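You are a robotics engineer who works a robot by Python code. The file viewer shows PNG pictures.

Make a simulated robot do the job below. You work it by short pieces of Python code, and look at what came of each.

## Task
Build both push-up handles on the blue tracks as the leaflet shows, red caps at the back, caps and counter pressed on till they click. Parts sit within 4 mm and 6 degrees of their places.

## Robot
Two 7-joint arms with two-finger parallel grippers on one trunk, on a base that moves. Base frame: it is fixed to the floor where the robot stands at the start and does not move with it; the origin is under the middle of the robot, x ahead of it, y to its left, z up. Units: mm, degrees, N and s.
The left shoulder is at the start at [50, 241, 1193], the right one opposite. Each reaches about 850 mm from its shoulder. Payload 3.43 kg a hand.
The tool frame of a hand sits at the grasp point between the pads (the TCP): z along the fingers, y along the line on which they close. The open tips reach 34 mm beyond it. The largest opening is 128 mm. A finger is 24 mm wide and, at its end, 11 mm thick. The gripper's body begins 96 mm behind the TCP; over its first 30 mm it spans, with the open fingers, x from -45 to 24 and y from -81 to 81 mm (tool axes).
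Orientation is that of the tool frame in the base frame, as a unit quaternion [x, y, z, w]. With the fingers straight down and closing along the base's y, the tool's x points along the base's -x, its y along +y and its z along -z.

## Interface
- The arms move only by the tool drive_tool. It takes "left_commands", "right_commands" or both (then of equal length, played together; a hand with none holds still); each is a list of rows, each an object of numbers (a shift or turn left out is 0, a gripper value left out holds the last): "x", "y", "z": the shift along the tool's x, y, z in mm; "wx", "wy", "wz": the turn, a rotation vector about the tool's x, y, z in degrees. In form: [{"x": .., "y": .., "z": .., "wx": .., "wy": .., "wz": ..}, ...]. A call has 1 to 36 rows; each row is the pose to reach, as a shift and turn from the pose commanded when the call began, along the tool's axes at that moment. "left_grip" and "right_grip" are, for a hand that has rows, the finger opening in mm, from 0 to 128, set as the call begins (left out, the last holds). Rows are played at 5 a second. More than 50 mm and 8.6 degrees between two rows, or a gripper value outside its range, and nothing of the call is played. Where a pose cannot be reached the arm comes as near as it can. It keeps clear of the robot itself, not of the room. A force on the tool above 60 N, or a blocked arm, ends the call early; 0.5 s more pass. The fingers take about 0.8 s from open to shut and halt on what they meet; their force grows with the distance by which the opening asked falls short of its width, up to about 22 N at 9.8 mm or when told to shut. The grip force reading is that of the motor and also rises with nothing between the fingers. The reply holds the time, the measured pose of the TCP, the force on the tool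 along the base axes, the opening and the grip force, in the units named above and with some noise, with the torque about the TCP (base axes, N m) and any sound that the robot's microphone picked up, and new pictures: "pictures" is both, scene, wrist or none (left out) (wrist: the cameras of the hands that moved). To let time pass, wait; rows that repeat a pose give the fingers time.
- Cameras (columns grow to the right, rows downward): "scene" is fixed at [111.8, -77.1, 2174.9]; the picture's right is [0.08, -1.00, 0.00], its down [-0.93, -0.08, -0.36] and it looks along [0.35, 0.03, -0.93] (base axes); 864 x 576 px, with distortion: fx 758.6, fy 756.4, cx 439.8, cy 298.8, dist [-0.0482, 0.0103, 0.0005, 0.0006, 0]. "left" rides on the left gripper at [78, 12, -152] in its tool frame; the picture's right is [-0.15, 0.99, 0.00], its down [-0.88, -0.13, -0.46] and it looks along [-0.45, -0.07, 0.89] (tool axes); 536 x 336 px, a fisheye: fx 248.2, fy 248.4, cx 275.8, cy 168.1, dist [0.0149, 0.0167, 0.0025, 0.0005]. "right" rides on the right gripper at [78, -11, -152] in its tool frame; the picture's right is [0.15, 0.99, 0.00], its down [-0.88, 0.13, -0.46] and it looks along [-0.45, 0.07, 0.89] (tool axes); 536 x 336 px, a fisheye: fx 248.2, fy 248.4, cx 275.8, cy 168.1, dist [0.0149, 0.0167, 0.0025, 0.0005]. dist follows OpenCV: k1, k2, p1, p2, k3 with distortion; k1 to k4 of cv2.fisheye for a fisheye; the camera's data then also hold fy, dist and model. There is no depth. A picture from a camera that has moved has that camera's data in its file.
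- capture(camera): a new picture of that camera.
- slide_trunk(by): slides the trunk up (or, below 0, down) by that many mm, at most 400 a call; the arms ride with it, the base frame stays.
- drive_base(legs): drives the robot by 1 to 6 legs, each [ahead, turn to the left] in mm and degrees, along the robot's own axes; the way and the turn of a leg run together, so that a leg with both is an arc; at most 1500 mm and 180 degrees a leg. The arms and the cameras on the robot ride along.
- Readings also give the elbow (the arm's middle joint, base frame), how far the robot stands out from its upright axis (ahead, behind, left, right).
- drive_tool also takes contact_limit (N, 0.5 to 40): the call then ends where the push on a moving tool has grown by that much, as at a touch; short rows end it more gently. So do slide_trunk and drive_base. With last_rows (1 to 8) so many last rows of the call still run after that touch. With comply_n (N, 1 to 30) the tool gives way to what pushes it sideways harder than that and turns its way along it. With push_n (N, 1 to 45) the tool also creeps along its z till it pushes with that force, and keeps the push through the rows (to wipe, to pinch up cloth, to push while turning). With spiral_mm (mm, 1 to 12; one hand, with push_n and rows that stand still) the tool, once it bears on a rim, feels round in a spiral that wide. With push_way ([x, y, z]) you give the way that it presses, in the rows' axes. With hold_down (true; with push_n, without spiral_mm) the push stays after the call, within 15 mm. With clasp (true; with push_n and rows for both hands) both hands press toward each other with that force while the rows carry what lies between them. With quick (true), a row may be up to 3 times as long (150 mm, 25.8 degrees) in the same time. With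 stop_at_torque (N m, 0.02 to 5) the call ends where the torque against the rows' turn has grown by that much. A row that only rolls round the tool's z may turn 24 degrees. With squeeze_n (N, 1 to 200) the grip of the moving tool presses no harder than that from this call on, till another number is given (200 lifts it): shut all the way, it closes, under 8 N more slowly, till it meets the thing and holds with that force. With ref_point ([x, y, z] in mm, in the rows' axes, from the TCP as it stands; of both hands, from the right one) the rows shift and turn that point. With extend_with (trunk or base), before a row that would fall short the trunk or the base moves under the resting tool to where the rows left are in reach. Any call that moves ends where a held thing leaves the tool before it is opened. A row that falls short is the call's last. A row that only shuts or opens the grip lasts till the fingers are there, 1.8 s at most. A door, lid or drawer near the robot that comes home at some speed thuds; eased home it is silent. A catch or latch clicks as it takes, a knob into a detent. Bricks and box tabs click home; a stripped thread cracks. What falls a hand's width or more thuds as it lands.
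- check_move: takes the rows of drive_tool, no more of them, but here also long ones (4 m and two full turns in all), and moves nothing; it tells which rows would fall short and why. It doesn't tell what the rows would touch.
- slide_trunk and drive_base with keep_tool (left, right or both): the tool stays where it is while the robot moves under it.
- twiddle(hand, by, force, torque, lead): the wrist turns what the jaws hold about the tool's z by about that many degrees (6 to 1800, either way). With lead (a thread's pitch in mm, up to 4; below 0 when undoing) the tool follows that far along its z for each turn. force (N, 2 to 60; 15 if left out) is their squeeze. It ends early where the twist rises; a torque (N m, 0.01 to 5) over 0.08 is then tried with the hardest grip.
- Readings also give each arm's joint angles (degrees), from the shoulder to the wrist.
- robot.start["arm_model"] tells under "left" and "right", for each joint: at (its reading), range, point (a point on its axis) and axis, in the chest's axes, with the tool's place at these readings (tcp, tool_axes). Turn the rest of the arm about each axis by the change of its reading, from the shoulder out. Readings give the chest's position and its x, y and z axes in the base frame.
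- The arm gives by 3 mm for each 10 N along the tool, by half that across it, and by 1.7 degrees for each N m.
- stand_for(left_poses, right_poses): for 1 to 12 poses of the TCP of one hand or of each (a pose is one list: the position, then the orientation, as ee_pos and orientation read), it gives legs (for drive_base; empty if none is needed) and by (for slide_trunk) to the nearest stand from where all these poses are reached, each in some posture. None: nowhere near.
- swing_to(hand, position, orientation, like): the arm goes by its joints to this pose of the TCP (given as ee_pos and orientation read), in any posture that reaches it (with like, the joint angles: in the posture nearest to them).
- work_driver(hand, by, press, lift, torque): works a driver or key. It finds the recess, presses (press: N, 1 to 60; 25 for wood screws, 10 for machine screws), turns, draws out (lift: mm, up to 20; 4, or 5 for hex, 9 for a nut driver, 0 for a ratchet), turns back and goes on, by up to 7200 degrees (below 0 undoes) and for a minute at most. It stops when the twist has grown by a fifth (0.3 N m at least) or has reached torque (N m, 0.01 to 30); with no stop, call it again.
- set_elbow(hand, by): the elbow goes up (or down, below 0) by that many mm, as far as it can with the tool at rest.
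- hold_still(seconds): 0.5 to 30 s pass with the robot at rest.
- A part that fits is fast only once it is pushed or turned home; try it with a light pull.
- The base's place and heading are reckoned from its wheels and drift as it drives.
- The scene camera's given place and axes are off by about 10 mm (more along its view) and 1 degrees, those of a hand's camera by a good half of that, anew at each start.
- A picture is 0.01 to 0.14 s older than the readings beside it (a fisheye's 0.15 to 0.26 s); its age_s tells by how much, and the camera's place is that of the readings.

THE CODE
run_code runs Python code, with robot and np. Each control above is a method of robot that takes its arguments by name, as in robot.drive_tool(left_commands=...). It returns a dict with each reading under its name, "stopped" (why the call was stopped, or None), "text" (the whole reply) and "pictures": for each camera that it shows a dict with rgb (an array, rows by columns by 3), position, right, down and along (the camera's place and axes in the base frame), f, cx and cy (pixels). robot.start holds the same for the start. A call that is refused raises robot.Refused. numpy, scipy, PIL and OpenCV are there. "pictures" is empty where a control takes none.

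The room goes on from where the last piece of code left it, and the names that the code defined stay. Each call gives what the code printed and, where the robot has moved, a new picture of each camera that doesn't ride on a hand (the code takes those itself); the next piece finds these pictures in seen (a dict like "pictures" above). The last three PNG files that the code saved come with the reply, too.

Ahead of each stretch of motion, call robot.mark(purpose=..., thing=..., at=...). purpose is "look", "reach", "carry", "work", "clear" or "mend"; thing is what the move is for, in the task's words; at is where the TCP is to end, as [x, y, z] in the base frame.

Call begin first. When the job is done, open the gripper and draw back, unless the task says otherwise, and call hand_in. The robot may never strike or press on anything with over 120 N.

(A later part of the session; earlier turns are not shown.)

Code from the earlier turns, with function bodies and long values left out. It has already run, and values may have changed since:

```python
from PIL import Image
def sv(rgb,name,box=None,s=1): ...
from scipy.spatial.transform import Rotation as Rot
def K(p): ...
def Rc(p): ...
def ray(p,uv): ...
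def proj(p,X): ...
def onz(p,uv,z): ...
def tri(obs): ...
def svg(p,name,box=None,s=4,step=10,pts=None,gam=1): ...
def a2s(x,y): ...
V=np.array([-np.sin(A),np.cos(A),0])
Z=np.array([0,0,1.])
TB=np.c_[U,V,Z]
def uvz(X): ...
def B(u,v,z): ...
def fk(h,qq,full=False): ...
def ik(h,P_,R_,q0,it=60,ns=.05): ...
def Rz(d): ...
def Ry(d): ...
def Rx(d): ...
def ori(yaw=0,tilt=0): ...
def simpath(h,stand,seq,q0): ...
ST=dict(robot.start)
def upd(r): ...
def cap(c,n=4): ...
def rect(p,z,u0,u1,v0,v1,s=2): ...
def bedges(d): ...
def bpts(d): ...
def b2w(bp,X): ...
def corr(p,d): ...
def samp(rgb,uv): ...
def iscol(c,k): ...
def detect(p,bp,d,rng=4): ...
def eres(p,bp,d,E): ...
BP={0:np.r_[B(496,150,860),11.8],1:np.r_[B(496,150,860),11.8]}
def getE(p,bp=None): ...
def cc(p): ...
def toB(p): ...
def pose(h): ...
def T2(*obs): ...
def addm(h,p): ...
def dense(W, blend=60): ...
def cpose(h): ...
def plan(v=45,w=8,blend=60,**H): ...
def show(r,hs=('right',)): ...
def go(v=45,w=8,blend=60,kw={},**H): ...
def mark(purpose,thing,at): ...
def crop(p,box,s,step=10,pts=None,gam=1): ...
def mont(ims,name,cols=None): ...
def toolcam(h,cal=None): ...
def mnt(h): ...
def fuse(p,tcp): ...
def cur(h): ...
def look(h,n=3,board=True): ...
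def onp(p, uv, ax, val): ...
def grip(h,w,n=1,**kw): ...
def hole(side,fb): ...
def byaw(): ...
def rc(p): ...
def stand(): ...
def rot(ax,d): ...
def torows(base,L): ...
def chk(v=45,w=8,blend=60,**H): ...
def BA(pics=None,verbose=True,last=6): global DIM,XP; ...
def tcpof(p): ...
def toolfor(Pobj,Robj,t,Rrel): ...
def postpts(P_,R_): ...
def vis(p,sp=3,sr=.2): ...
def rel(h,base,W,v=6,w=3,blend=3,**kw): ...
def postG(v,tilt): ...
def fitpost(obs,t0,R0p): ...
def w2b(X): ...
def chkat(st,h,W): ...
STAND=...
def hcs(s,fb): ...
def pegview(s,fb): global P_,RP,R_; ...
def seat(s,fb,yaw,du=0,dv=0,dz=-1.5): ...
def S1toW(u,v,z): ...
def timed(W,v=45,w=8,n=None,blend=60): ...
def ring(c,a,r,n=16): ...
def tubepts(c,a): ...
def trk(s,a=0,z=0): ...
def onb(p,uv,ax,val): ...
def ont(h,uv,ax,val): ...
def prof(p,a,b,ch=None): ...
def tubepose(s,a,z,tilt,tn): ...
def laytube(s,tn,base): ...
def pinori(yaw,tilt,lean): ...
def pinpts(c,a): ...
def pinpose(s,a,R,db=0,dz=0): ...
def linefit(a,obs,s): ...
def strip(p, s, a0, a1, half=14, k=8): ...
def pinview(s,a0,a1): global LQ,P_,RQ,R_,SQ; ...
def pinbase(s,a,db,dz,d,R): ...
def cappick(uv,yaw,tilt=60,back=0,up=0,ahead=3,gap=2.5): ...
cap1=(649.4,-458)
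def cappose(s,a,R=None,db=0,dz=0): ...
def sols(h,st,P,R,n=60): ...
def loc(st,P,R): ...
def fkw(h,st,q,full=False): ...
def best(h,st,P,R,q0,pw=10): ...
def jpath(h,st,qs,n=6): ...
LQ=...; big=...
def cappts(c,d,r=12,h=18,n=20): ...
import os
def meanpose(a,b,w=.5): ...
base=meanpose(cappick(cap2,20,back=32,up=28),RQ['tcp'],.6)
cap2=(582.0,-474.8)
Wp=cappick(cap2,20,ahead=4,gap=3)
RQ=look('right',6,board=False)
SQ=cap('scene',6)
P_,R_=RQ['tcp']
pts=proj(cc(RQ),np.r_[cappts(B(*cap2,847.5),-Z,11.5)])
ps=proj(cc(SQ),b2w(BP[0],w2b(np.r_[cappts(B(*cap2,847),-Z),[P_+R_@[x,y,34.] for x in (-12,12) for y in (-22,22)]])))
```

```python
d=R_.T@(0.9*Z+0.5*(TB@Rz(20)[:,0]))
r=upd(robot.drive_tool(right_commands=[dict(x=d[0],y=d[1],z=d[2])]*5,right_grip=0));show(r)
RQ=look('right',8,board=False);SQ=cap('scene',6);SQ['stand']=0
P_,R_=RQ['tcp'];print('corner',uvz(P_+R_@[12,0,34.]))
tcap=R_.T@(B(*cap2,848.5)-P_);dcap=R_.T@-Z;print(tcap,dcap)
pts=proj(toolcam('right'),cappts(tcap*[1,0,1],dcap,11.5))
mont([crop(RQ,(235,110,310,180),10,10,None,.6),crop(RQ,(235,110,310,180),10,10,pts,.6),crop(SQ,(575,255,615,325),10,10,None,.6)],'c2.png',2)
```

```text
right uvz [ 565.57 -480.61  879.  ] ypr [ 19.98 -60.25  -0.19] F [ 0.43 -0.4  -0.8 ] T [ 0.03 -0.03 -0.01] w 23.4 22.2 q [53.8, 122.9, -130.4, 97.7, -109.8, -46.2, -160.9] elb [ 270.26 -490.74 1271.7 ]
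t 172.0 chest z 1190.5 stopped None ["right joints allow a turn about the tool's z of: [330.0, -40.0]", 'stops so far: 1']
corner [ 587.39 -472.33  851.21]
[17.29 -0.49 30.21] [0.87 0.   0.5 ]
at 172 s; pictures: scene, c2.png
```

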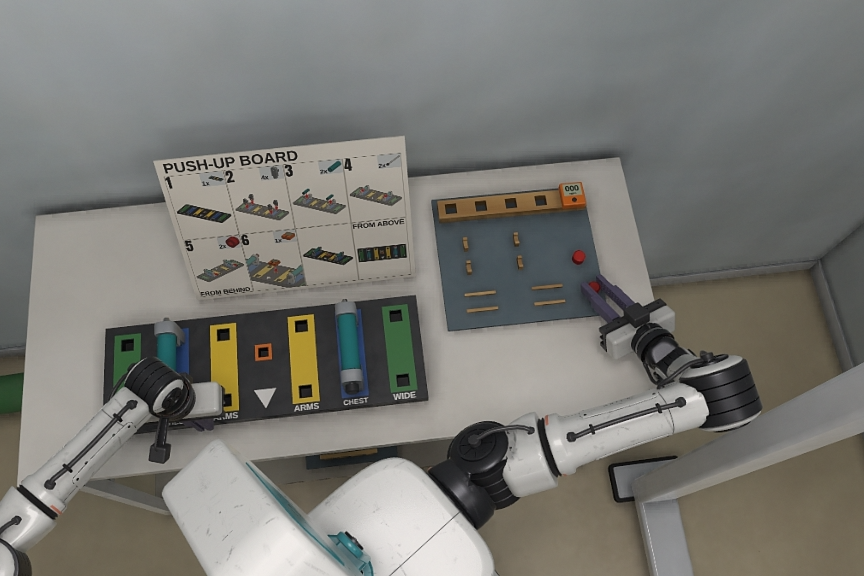

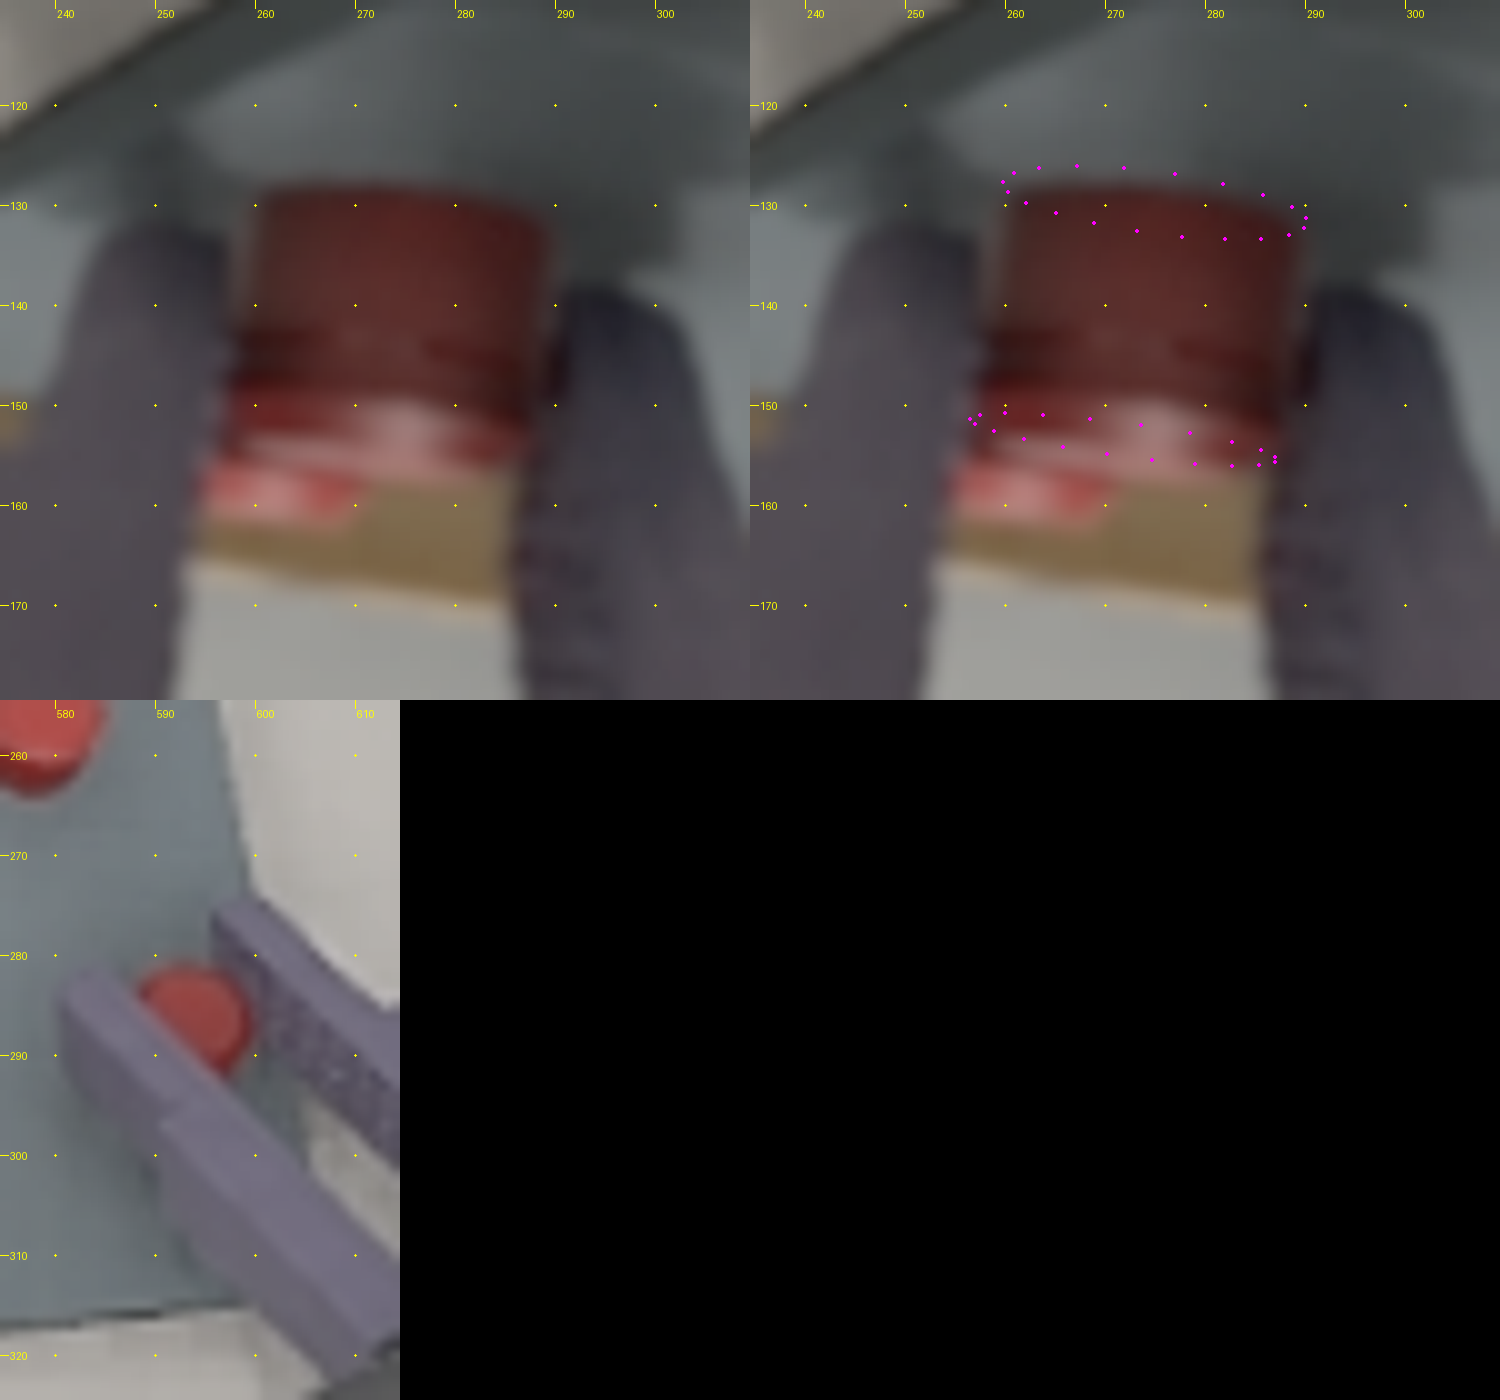

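```python
tcap=np.array([16.4,0,29.9]);RCAP=RQ
P0,R0=cur('right')
WR=[(P0+40*Z,R0,30),(B(590,-270,965),ori(15,22),120),cappose(-1,95,db=-50,dz=12)+(30,),cappose(-1,93)]
def backpose(s,a,R,t=(0,10.5,27.),db=0,dz=0): return trk(s,a,56+dz)+Rz(BP[STAND][3])[:,1]*db-R@np.array(t),R
RL=rot(V,-5)@pinori(-90,38,0);print(uvz(RL[:,2]),uvz(RL[:,1]))
WL=[backpose(-1,-98,RL,db=25,dz=4)+(25,),backpose(-1,-91,RL)]
chk(w=6,right=WR,left=WL)
simpath('right',stand(),[(i,uvz(w[0]),w[1]) for i,w in enumerate(WR)],ST['right_joint angles'])
def leafclear(P,R):
    pts=[[x,y,z] for x in (-45,24) for y in (-81,81) for z in (-96,-126)]+[[-12,y,34] for y in (-22,22)]+[[-55,y,z] for y in (-50,50) for z in (-150,-180,-236)]
    X=uvz(P+np.array(pts)@R.T);d=(642+.56*(np.minimum(X[:,2],1103)-843)-X[:,0])*.872;ok=(X[:,1]>-170)&(X[:,1]<310)
    return round(d[ok].min()) if ok.any() else None
print([leafclear(*w) for w in timed([(P0,R0)]+WR,45,6)])
fp=[[11.5,2+y,z] for y,z in ((9,34),(10,28),(11,20),(12,10),(16,8),(18,-10))]
mont([crop(LQ,(245,115,325,185),10,10,proj(toolcam('left'),fp),.6)],'c.png')
```

```text
[ 0.07 -0.62 -0.78] [1.   0.01 0.09]
22 every row is in reach
0 [  62.  135. -124.  102. -129.  -35. -147.] 0.0 elb [ 206. -491. 1279.]
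1 [  23.  131.  -54.  130.  -89.   31. -141.] 0.0 elb [ 314. -430. 1372.]
2 [ -63.  142.   26.   65.  -29.   87. -147.] 0.0 elb [ 522. -211. 1286.]
3 [ -66.  147.   28.   60.  -25.   86. -145.] 24.4 elb [ 523. -181. 1282.]
[None, None, None, None, None, None, None, None, None, 140, 125, 66, 64, 58, 41, 22, 4, -2, -1, -1, -1, -1]
at 172 s; pictures: scene, c.png
```

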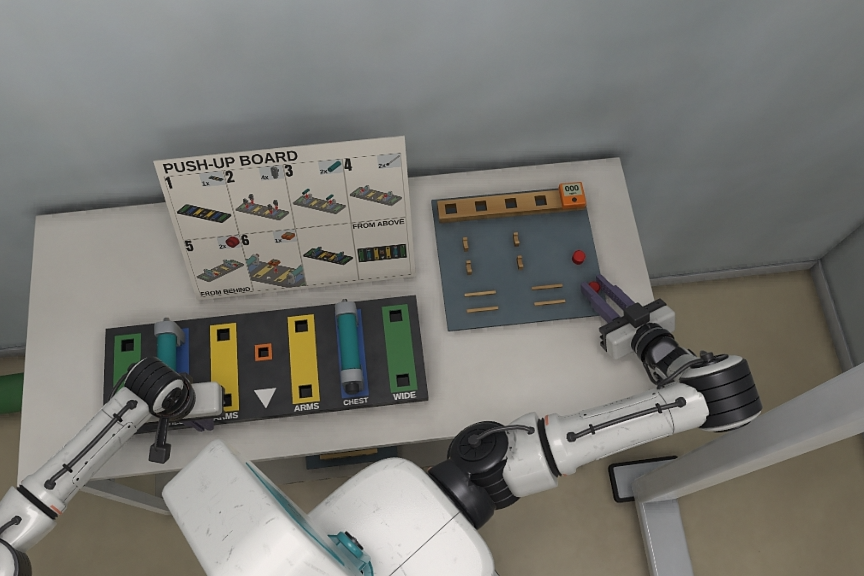

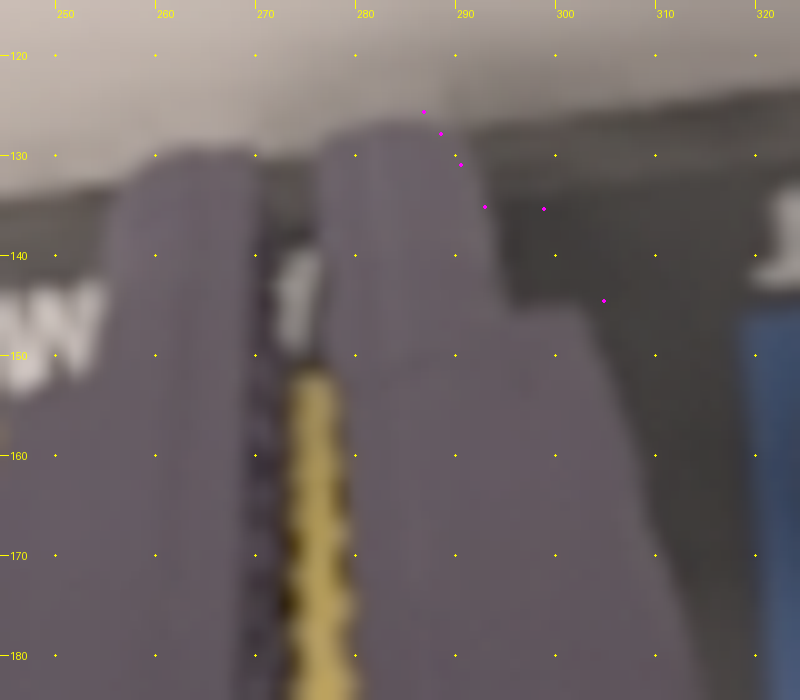

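```python
R22=pinori(0,-22,0)
WR=[(P0+40*Z,R0,30),(B(590,-270,965),ori(15,22),120),cappose(-1,95,R22,db=-50,dz=12)+(30,),cappose(-1,94,R22)]
chk(w=6,right=WR+[cappose(-1,90),cappose(-1,70),(B(450,60,990),ori(0,-10))])
print([leafclear(*w) for w in timed([(P0,R0)]+WR,45,6)])
def backpose(s,a,R,t=(0,11,20.),db=0,dz=0): return trk(s,a,56+dz)+Rz(BP[STAND][3])[:,1]*db-R@np.array(t),R
RL=pinori(-90,40,0)
WL=[backpose(-1,-99,RL,db=25,dz=4)+(25,),backpose(-1,-92,RL)]
chk(w=6,right=WR,left=WL)
for p,R in timed([cur('left')]+WL,45,6): print(np.round(w2b(p+R@[0,0,34.])),np.round(w2b(p+R@[78,12,-152.])))
```

```text
26 every row is in reach
[None, None, None, None, None, None, None, None, None, 142, 127, 65, 58, 57, 47, 28, 23, 23, 23, 23, 23]
21 every row is in reach
[-111.   89.   45.] [-191.  106.  230.]
[-110.   77.   45.] [-194.  106.  227.]
[-109.   62.   45.] [-195.  105.  223.]
[-108.   47.   45.] [-196.  104.  218.]
[-108.   32.   45.] [-195.  103.  213.]
[-107.   17.   45.] [-192.  102.  207.]
[-107.    2.   45.] [-189.  100.  202.]
[-106.  -13.   45.] [-184.   98.  196.]
[-106.  -28.   46.] [-178.   95.  190.]
[-106.  -43.   46.] [-171.   91.  183.]
[-106.  -57.   46.] [-163.   86.  177.]
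[-106.  -72.   47.] [-153.   80.  171.]
[-107.  -87.   47.] [-143.   74.  164.]
[-107. -102.   48.] [-133.   66.  158.]
[-108. -116.   48.] [-121.   56.  152.]
[-109. -132.   49.] [-109.   45.  146.]
[-108. -147.   48.] [-99.  32. 142.]
[-105. -160.   47.] [-93.  19. 139.]
[-104. -167.   46.] [-92.  13. 138.]
[-103. -169.   45.] [-91.  11. 138.]
[-103. -169.   45.] [-91.  10. 138.]
at 172 s; pictures: scene
```

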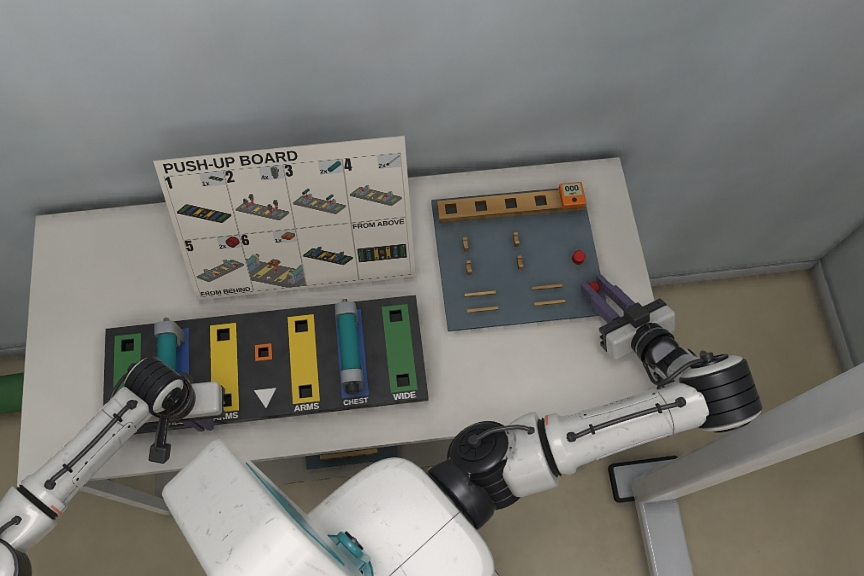

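```python
mark('carry','red cap',cappose(-1,93)[0])
r=go(w=6,kw=dict(left_grip=0),right=WR,left=WL)
RQ=look('right',8);LQ=look('left',8);SQ=cap('scene',6);SQ['stand']=0
big(RQ,'r.png');big(LQ,'l.png')
```

```text
right uvz [620.81  -4.96 945.4 ] ypr [ 0.76 22.01  0.22] F [ 0.04 -0.31 -0.3 ] T [ 0.01 -0.04  0.  ] w 23.4 22.1 q [76.7, 47.2, -72.4, 70.8, -82.1, 106.0, -120.5] elb [ 530.01 -242.51 1141.6 ]
left uvz [397.8    7.31 937.3 ] ypr [-89.21 -40.17  -0.37] F [0.08 0.39 0.9 ] T [0.01 0.01 0.01] w 0.0 16.9 q [76.4, 5.0, -88.1, 91.2, 104.2, -60.7, -45.6] elb [ 191.39  380.2  1117.5 ]
t 176.5 chest z 1190.5 stopped None ["left joints allow a turn about the tool's z of: [120.0, -250.0]", "right joints allow a turn about the tool's z of: [290.0, -50.0]", 'stops so far: 1']
(238, 236, np.float64(0.178), array([ 0.24, -0.32,  0.34,  0.06, -0.15, -0.02,  0.36]))
(61, 61, np.float64(0.143), array([ 0.04, -1.39, -0.76, -0.44, -0.09, -0.04,  0.25]))
at 177 s; pictures: scene, r.png, l.png
```

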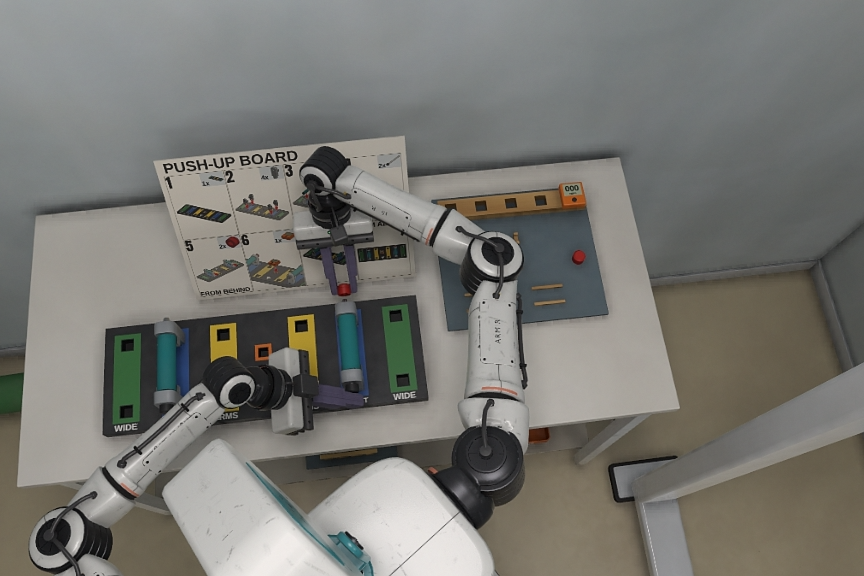

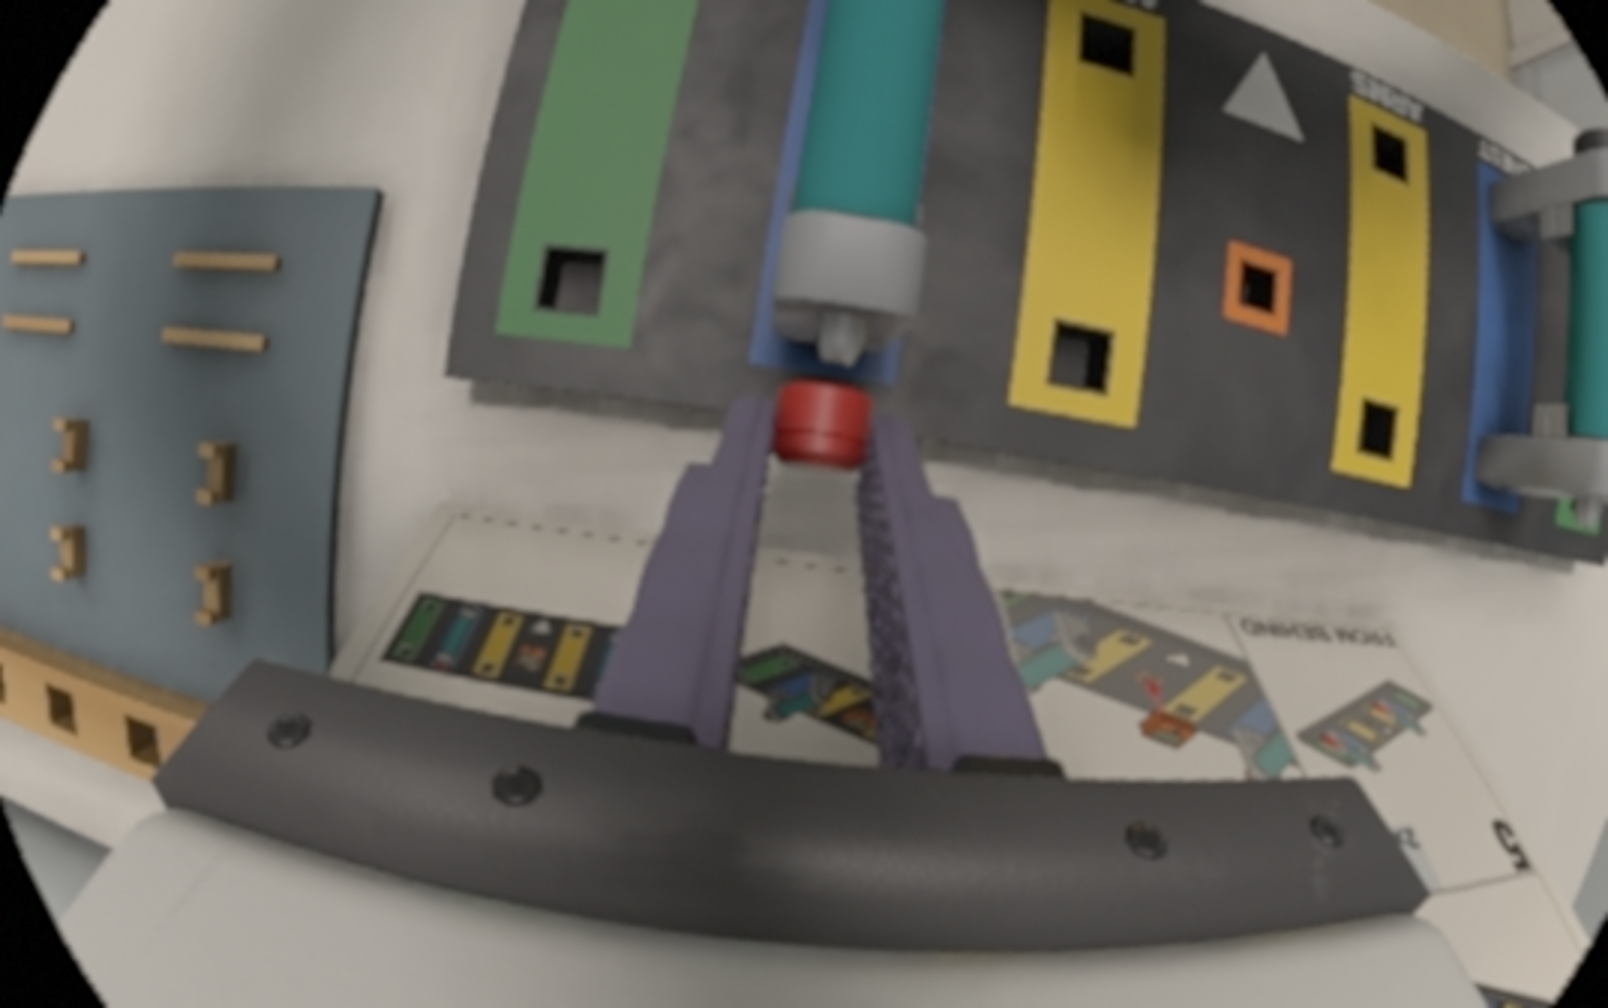

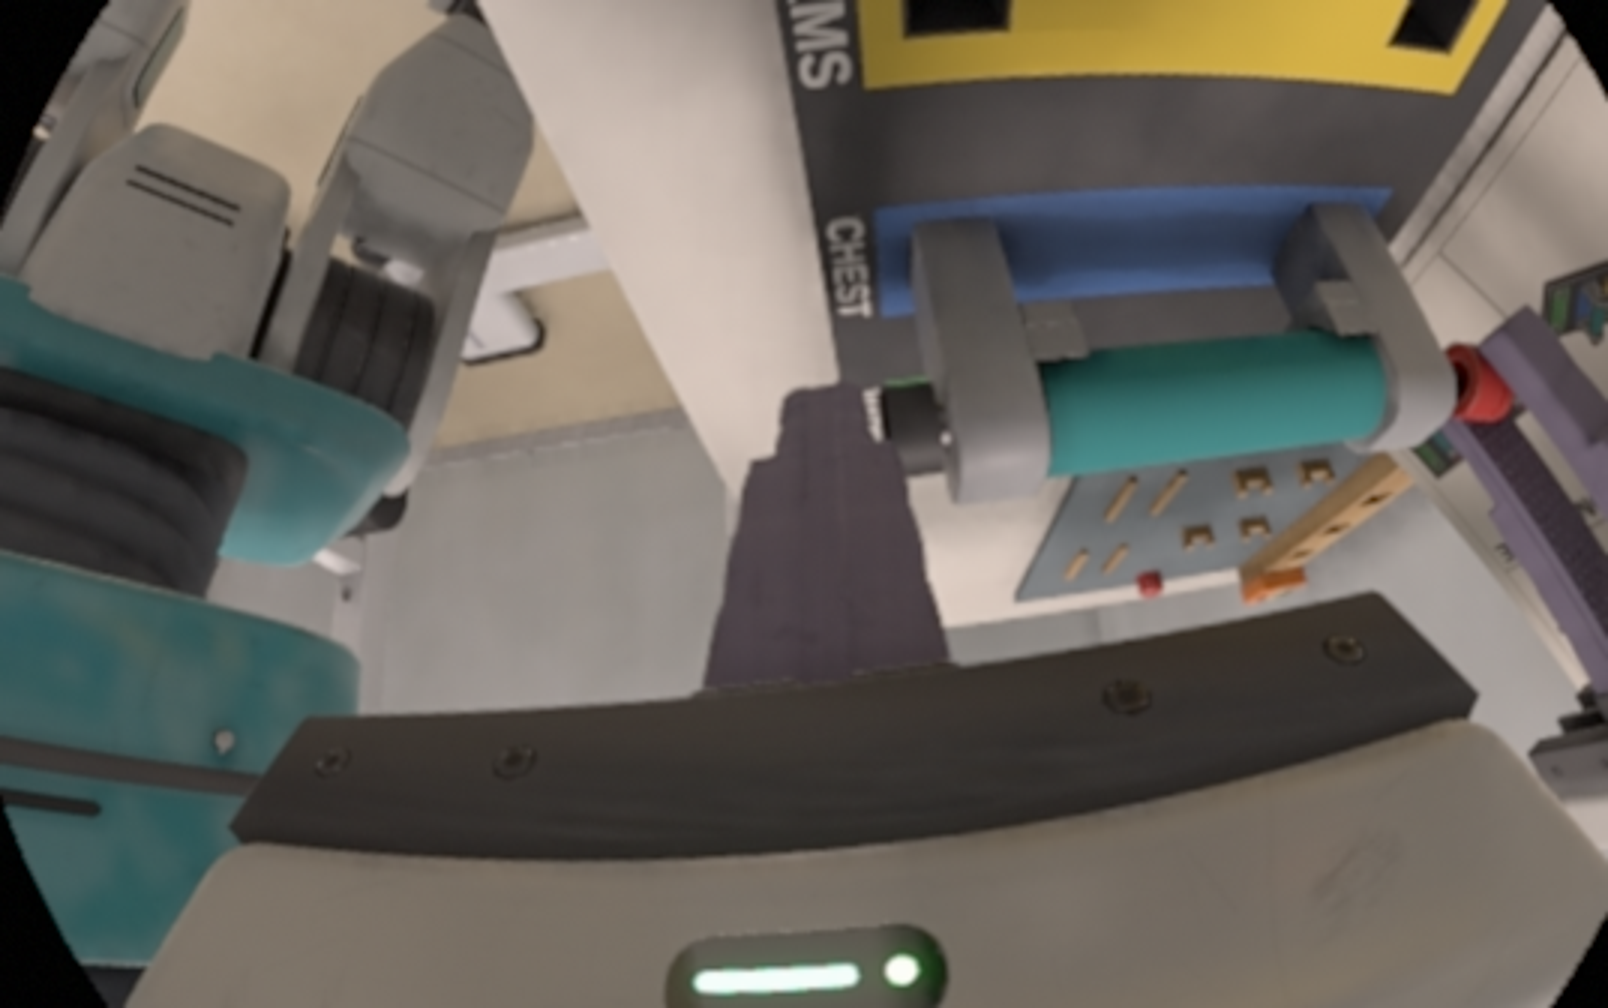

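```python
P_,R_=vis(RQ,1.5,.15);PL_,RL_=vis(LQ,2,.3)
print('cap',w2b(P_+R_@tcap),'read',w2b(RQ['tcp'][0]+RQ['tcp'][1]@tcap),'back',w2b(PL_+RL_@[0,11,20.]),w2b(LQ['tcp'][0]+LQ['tcp'][1]@[0,11,20.]))
def ov(p,X): return proj(toB(p),X)
cp=w2b(P_+np.r_[cappts(tcap,dcap,11.7,18),ring(tcap,dcap,6.5,12)]@R_.T)
ax_=np.array([1.,0,0])
pp=np.r_[ring(np.array([74,-160,57.]),ax_,17,24),ring(np.array([45,-160,57.]),ax_,15,20),ring(np.array([85,-160,56.]),ax_,3,8),ring(np.array([79,-160,56.]),ax_,5.7,10)]
mont([crop(LQ,(435,95,525,165),9,10,None,.6),crop(LQ,(435,95,525,165),9,10,ov(LQ,np.r_[cp,pp]),.6),crop(RQ,(235,90,325,160),9,10,None,.6),crop(RQ,(235,90,325,160),9,10,ov(RQ,np.r_[cp,pp]),.6)],'c.png',2)
mont([strip(p,-1,-100,120,22,7) for p in (LQ,SQ,RQ)],'c2.png',1)
```

```text
vis-read [-0.46 -0.28 -0.44] [-0.14  0.03  0.  ]
vis-read [-0.23  0.65  0.14] [-0.38  0.09 -0.09]
cap [  93.33 -160.76   56.96] read [  93.81 -160.43   57.38] back [ -92.31 -158.45   56.43] [ -92.04 -158.98   56.22]
at 177 s; pictures: c.png, c2.png
```

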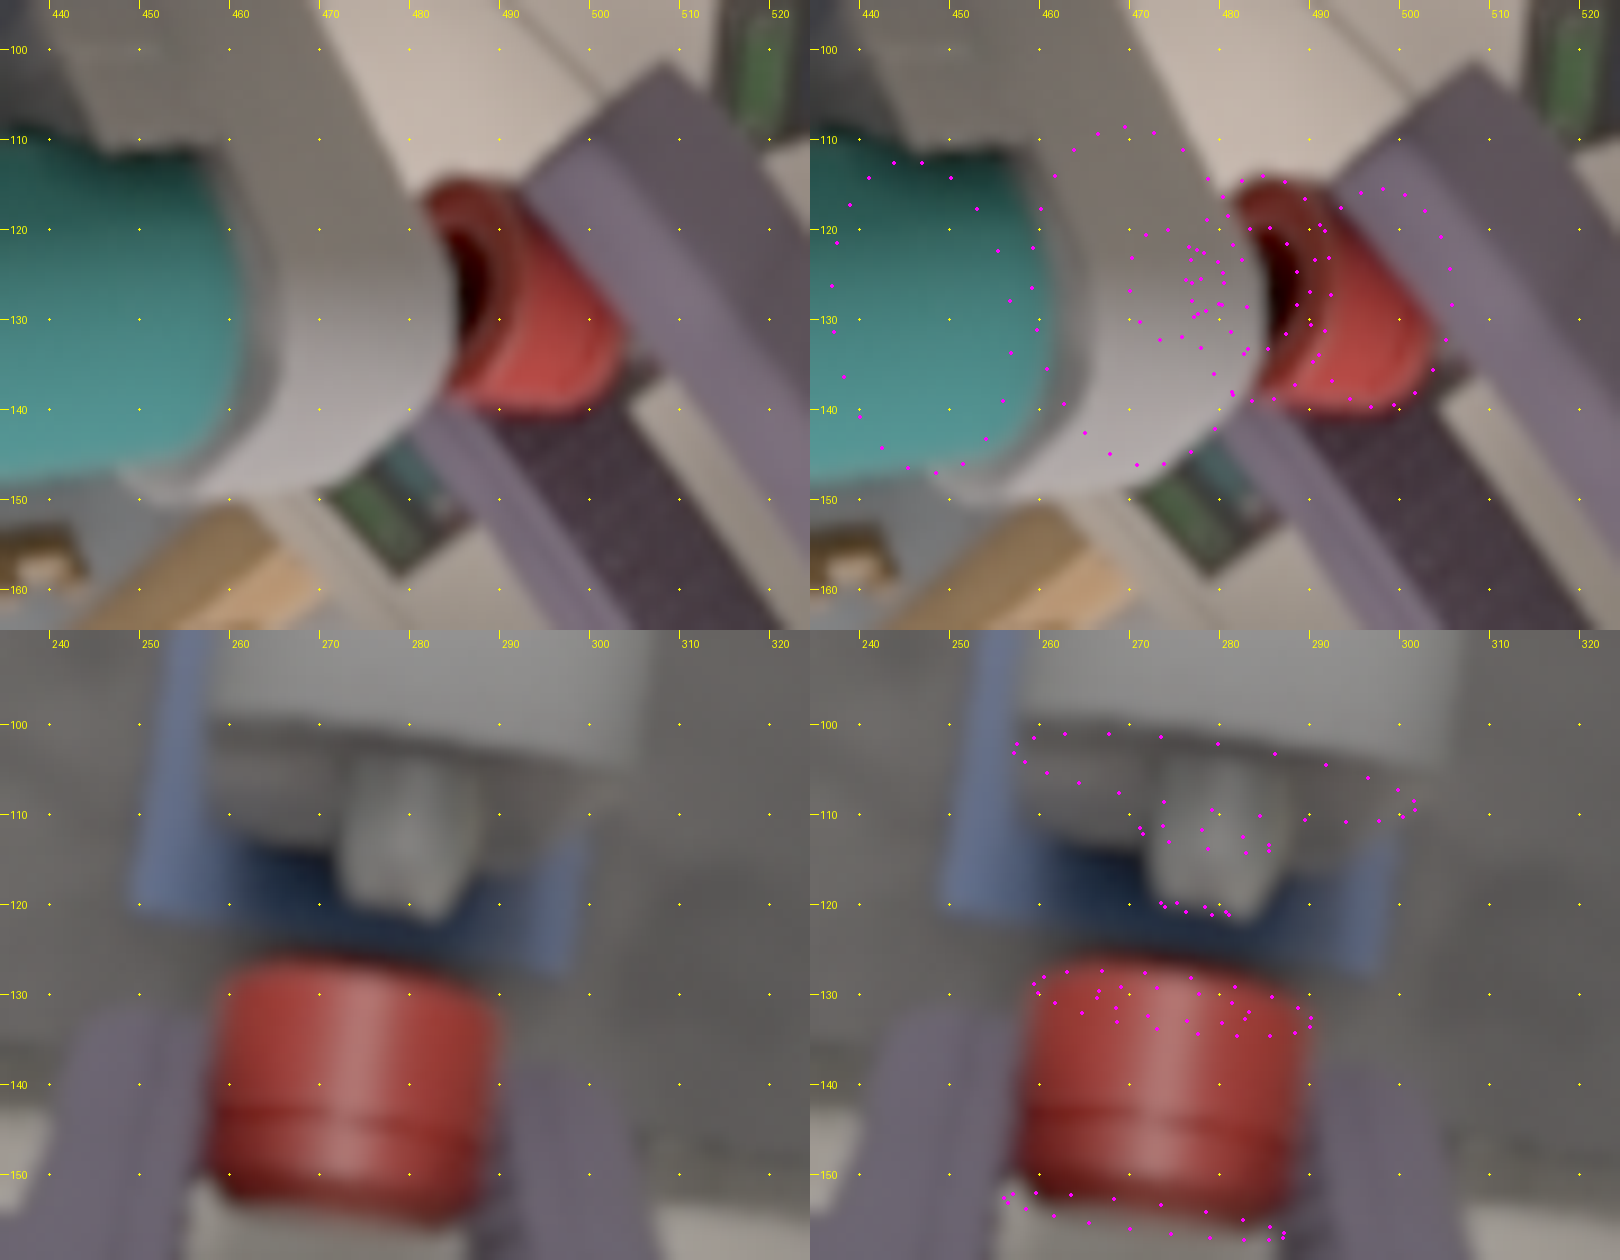

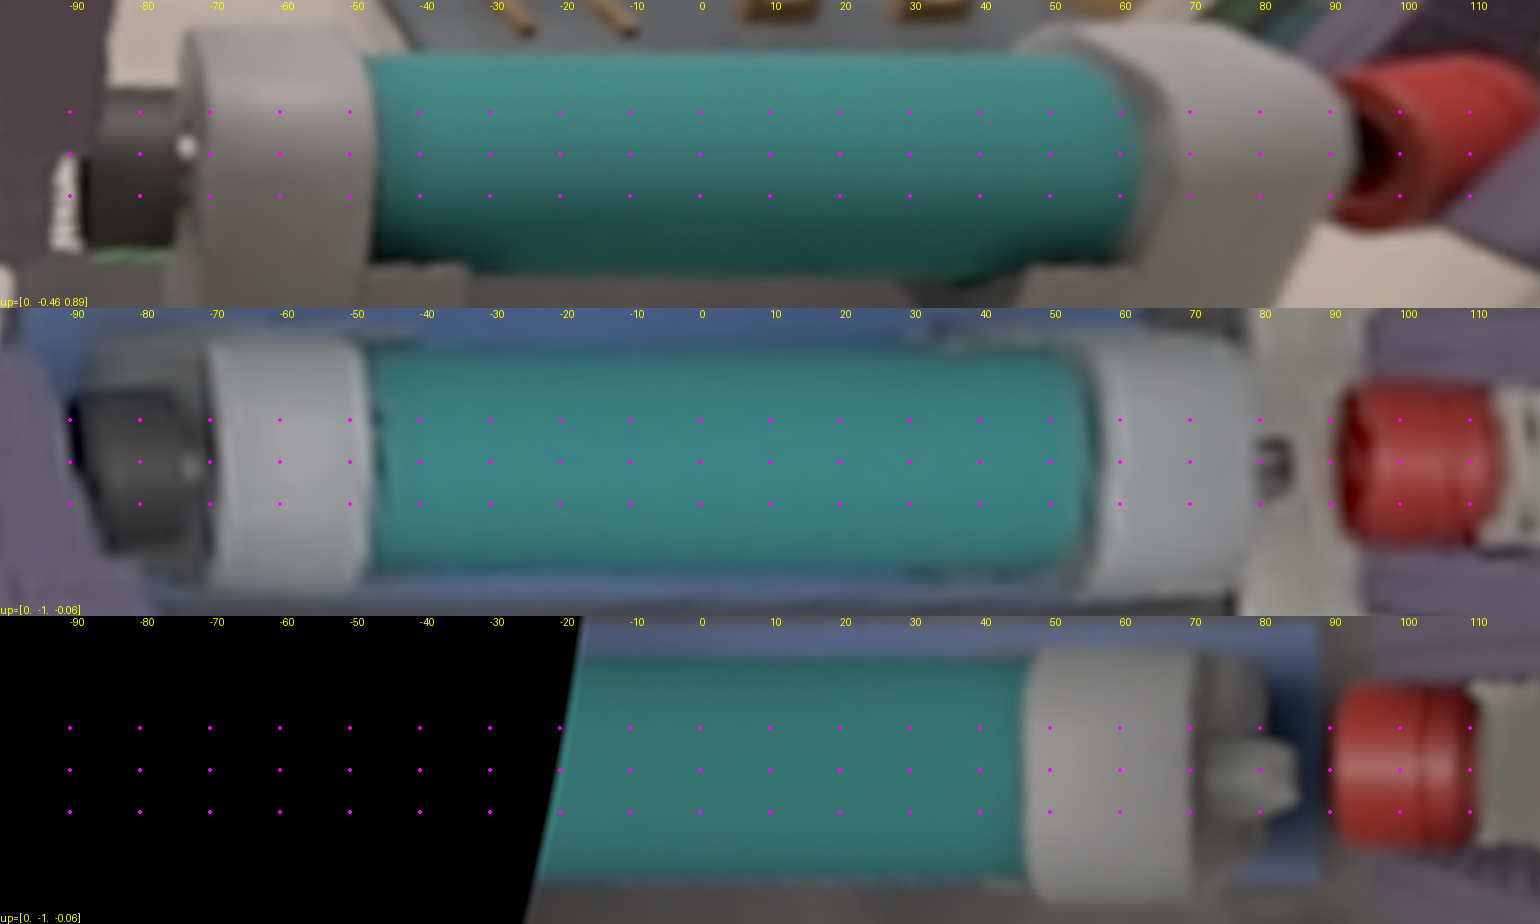

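```python
tcap=np.array([17.3,0,30.4])
def rel2(bR,WR,bL,WL,v=4,w=2.5,blend=1,**kw):
    n=max(len(timed([bR]+WR,v,w,None,blend)),len(timed([bL]+WL,v,w,None,blend)))
    r=upd(robot.drive_tool(right_commands=torows(bR,timed([bR]+WR,v,w,n,blend)),left_commands=torows(bL,timed([bL]+WL,v,w,n,blend)),**kw));show(r,['right','left']);return r
def capview(s,a0=-100):
    global RQ,LQ,SQ,P_,R_,PL_,RL_
    RQ=look('right',8);LQ=look('left',8);SQ=cap('scene',6);SQ['stand']=0
    P_,R_=vis(RQ,1.5,.15);PL_,RL_=vis(LQ,2,.3) if len(LQ['E'])>20 else LQ['tcp']
    print('cap',w2b(P_+R_@tcap),'read',w2b(RQ['tcp'][0]+RQ['tcp'][1]@tcap),'dir',np.degrees(Rz(BP[STAND][3]).T@R_@dcap)[1:],'back',w2b(PL_+RL_@TBK),w2b(LQ['tcp'][0]+LQ['tcp'][1]@TBK))
    mont([strip(p,s,a0,120,22,7) for p in (LQ,SQ,RQ)],'c2.png',1)
TBK=np.array([0,11,20.])
bR=meanpose((P_,R_),RQ['tcp'],.4);bL=meanpose((PL_,RL_),LQ['tcp'],.6)
mark('work','red cap',cappose(-1,74)[0])
gR=cappose(-1,90,db=1.0,dz=-1.8);gL=backpose(-1,-85.8,RL,db=.8,dz=-.5)
r=rel2(bR,[gR],bL,[gL],contact_limit=3.5)
capview(-1)
```

```text
right uvz [620.83  -4.35 938.9 ] ypr [ 0.11 30.12 -0.36] F [ 0.39 -0.08  0.5 ] T [-0.01  0.   -0.01] w 23.4 21.9 q [77.5, 42.8, -75.2, 59.1, -77.1, 109.6, -125.9] elb [ 530.31 -221.53 1141.9 ]
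left uvz [402.37   7.68 936.6 ] ypr [-89.51 -40.11   0.18] F [-0.6   1.04 -0.1 ] T [-0.   -0.01  0.01] w 0.0 17.6 q [76.1, 4.4, -88.1, 90.0, 103.9, -60.6, -46.4] elb [ 194.86  374.77 1115.7 ]
t 178.0 chest z 1190.6 stopped None ["left joints allow a turn about the tool's z of: [120.0, -250.0]", "right joints allow a turn about the tool's z of: [300.0, -40.0]", 'stops so far: 1']
(251, 248, np.float64(0.192), array([1.17, 0.29, 0.76, 0.18, 0.09, 0.12, 0.35]))
(61, 61, np.float64(0.167), array([ 0.05, -1.29, -0.39, -0.41, -0.13, -0.03,  0.26]))
vis-read [-0.53  1.41 -0.54] [ 0.06  0.15 -0.11]
vis-read [-0.34  0.28 -0.04] [-0.35  0.08 -0.12]
cap [  89.31 -157.72   55.26] read [  89.88 -159.21   55.72] dir [0.28 0.48] back [ -86.94 -158.75   55.27] [ -86.55 -158.91   55.24]
at 178 s; pictures: scene, c2.png
```

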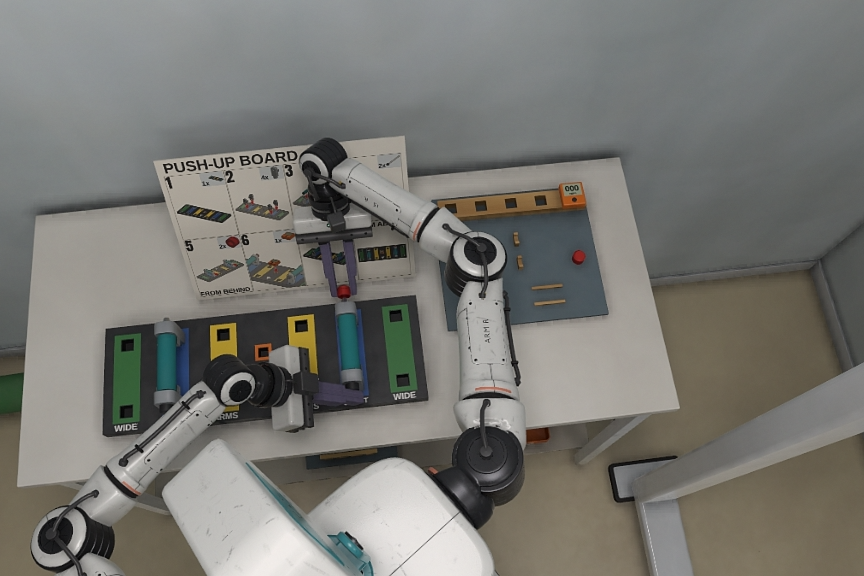

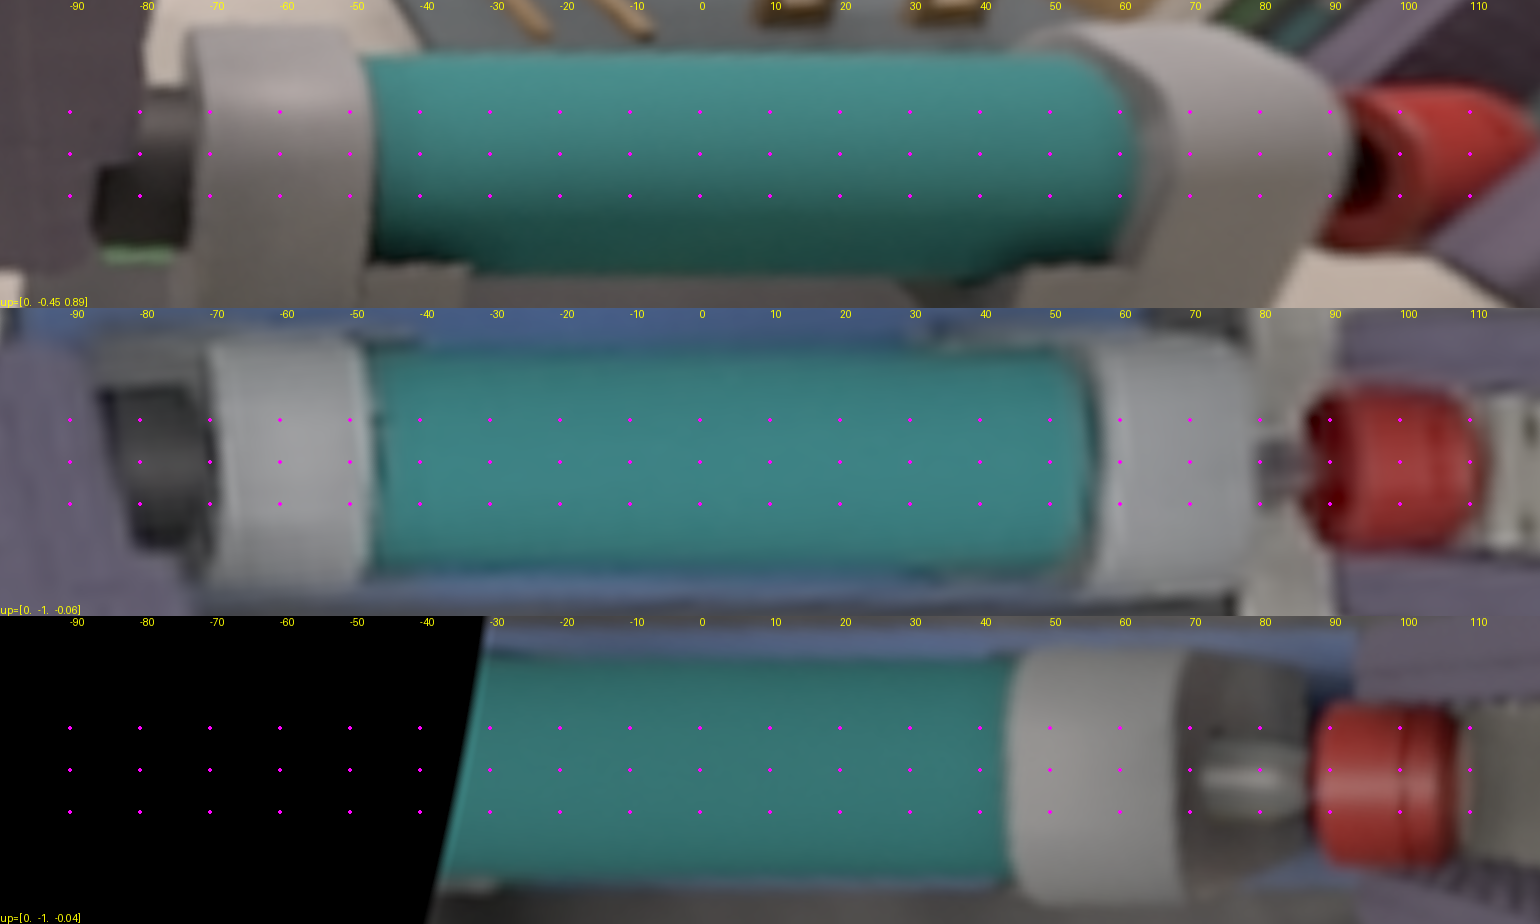

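```python
bR=cappose(-1,89.6,db=1.6,dz=-1.8);bL=backpose(-1,-86.5,RL)
r=rel2(bR,[cappose(-1,87,db=1.2,dz=-1.8),cappose(-1,74,db=1.2,dz=-1.8)],bL,[backpose(-1,-85.7,RL)],v=2.2,contact_limit=4)
capview(-1)
```

```text
right uvz [605.4   -4.39 940.  ] ypr [ 0.38 29.85 -0.2 ] F [ 2.23 -0.57  1.1 ] T [-0.02 -0.03  0.03] w 23.4 22.2 q [76.5, 45.1, -74.7, 65.2, -76.1, 108.5, -122.3] elb [ 531.19 -234.89 1143.4 ]
left uvz [402.6    8.76 938.3 ] ypr [-89.51 -40.11   0.18] F [-2.31  0.18  0.  ] T [ 0.02  0.05 -0.05] w 0.0 17.4 q [76.2, 4.4, -87.9, 89.8, 104.1, -60.9, -46.6] elb [ 193.62  376.67 1118.6 ]
t 180.2 chest z 1190.7 stopped None ["left joints allow a turn about the tool's z of: [120.0, -250.0]", "right joints allow a turn about the tool's z of: [300.0, -50.0]", 'heard: snap', 'stops so far: 1']
(268, 264, np.float64(0.191), array([ 0.65,  0.87,  0.99,  0.11, -0.08,  0.28,  0.36]))
(60, 60, np.float64(0.167), array([ 0.24, -2.13, -0.18, -0.41, -0.14, -0.06,  0.26]))
vis-read [ 0.4   0.53 -0.93] [-0.11  0.09 -0.26]
vis-read [-0.09  0.42 -0.82] [-0.33  0.12 -0.14]
cap [  74.86 -159.26   54.94] read [  74.48 -159.9    55.82] dir [0.35 0.26] back [ -86.5  -158.05   55.82] [ -86.34 -158.36   56.59]
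at 180 s; pictures: scene, c2.png
```

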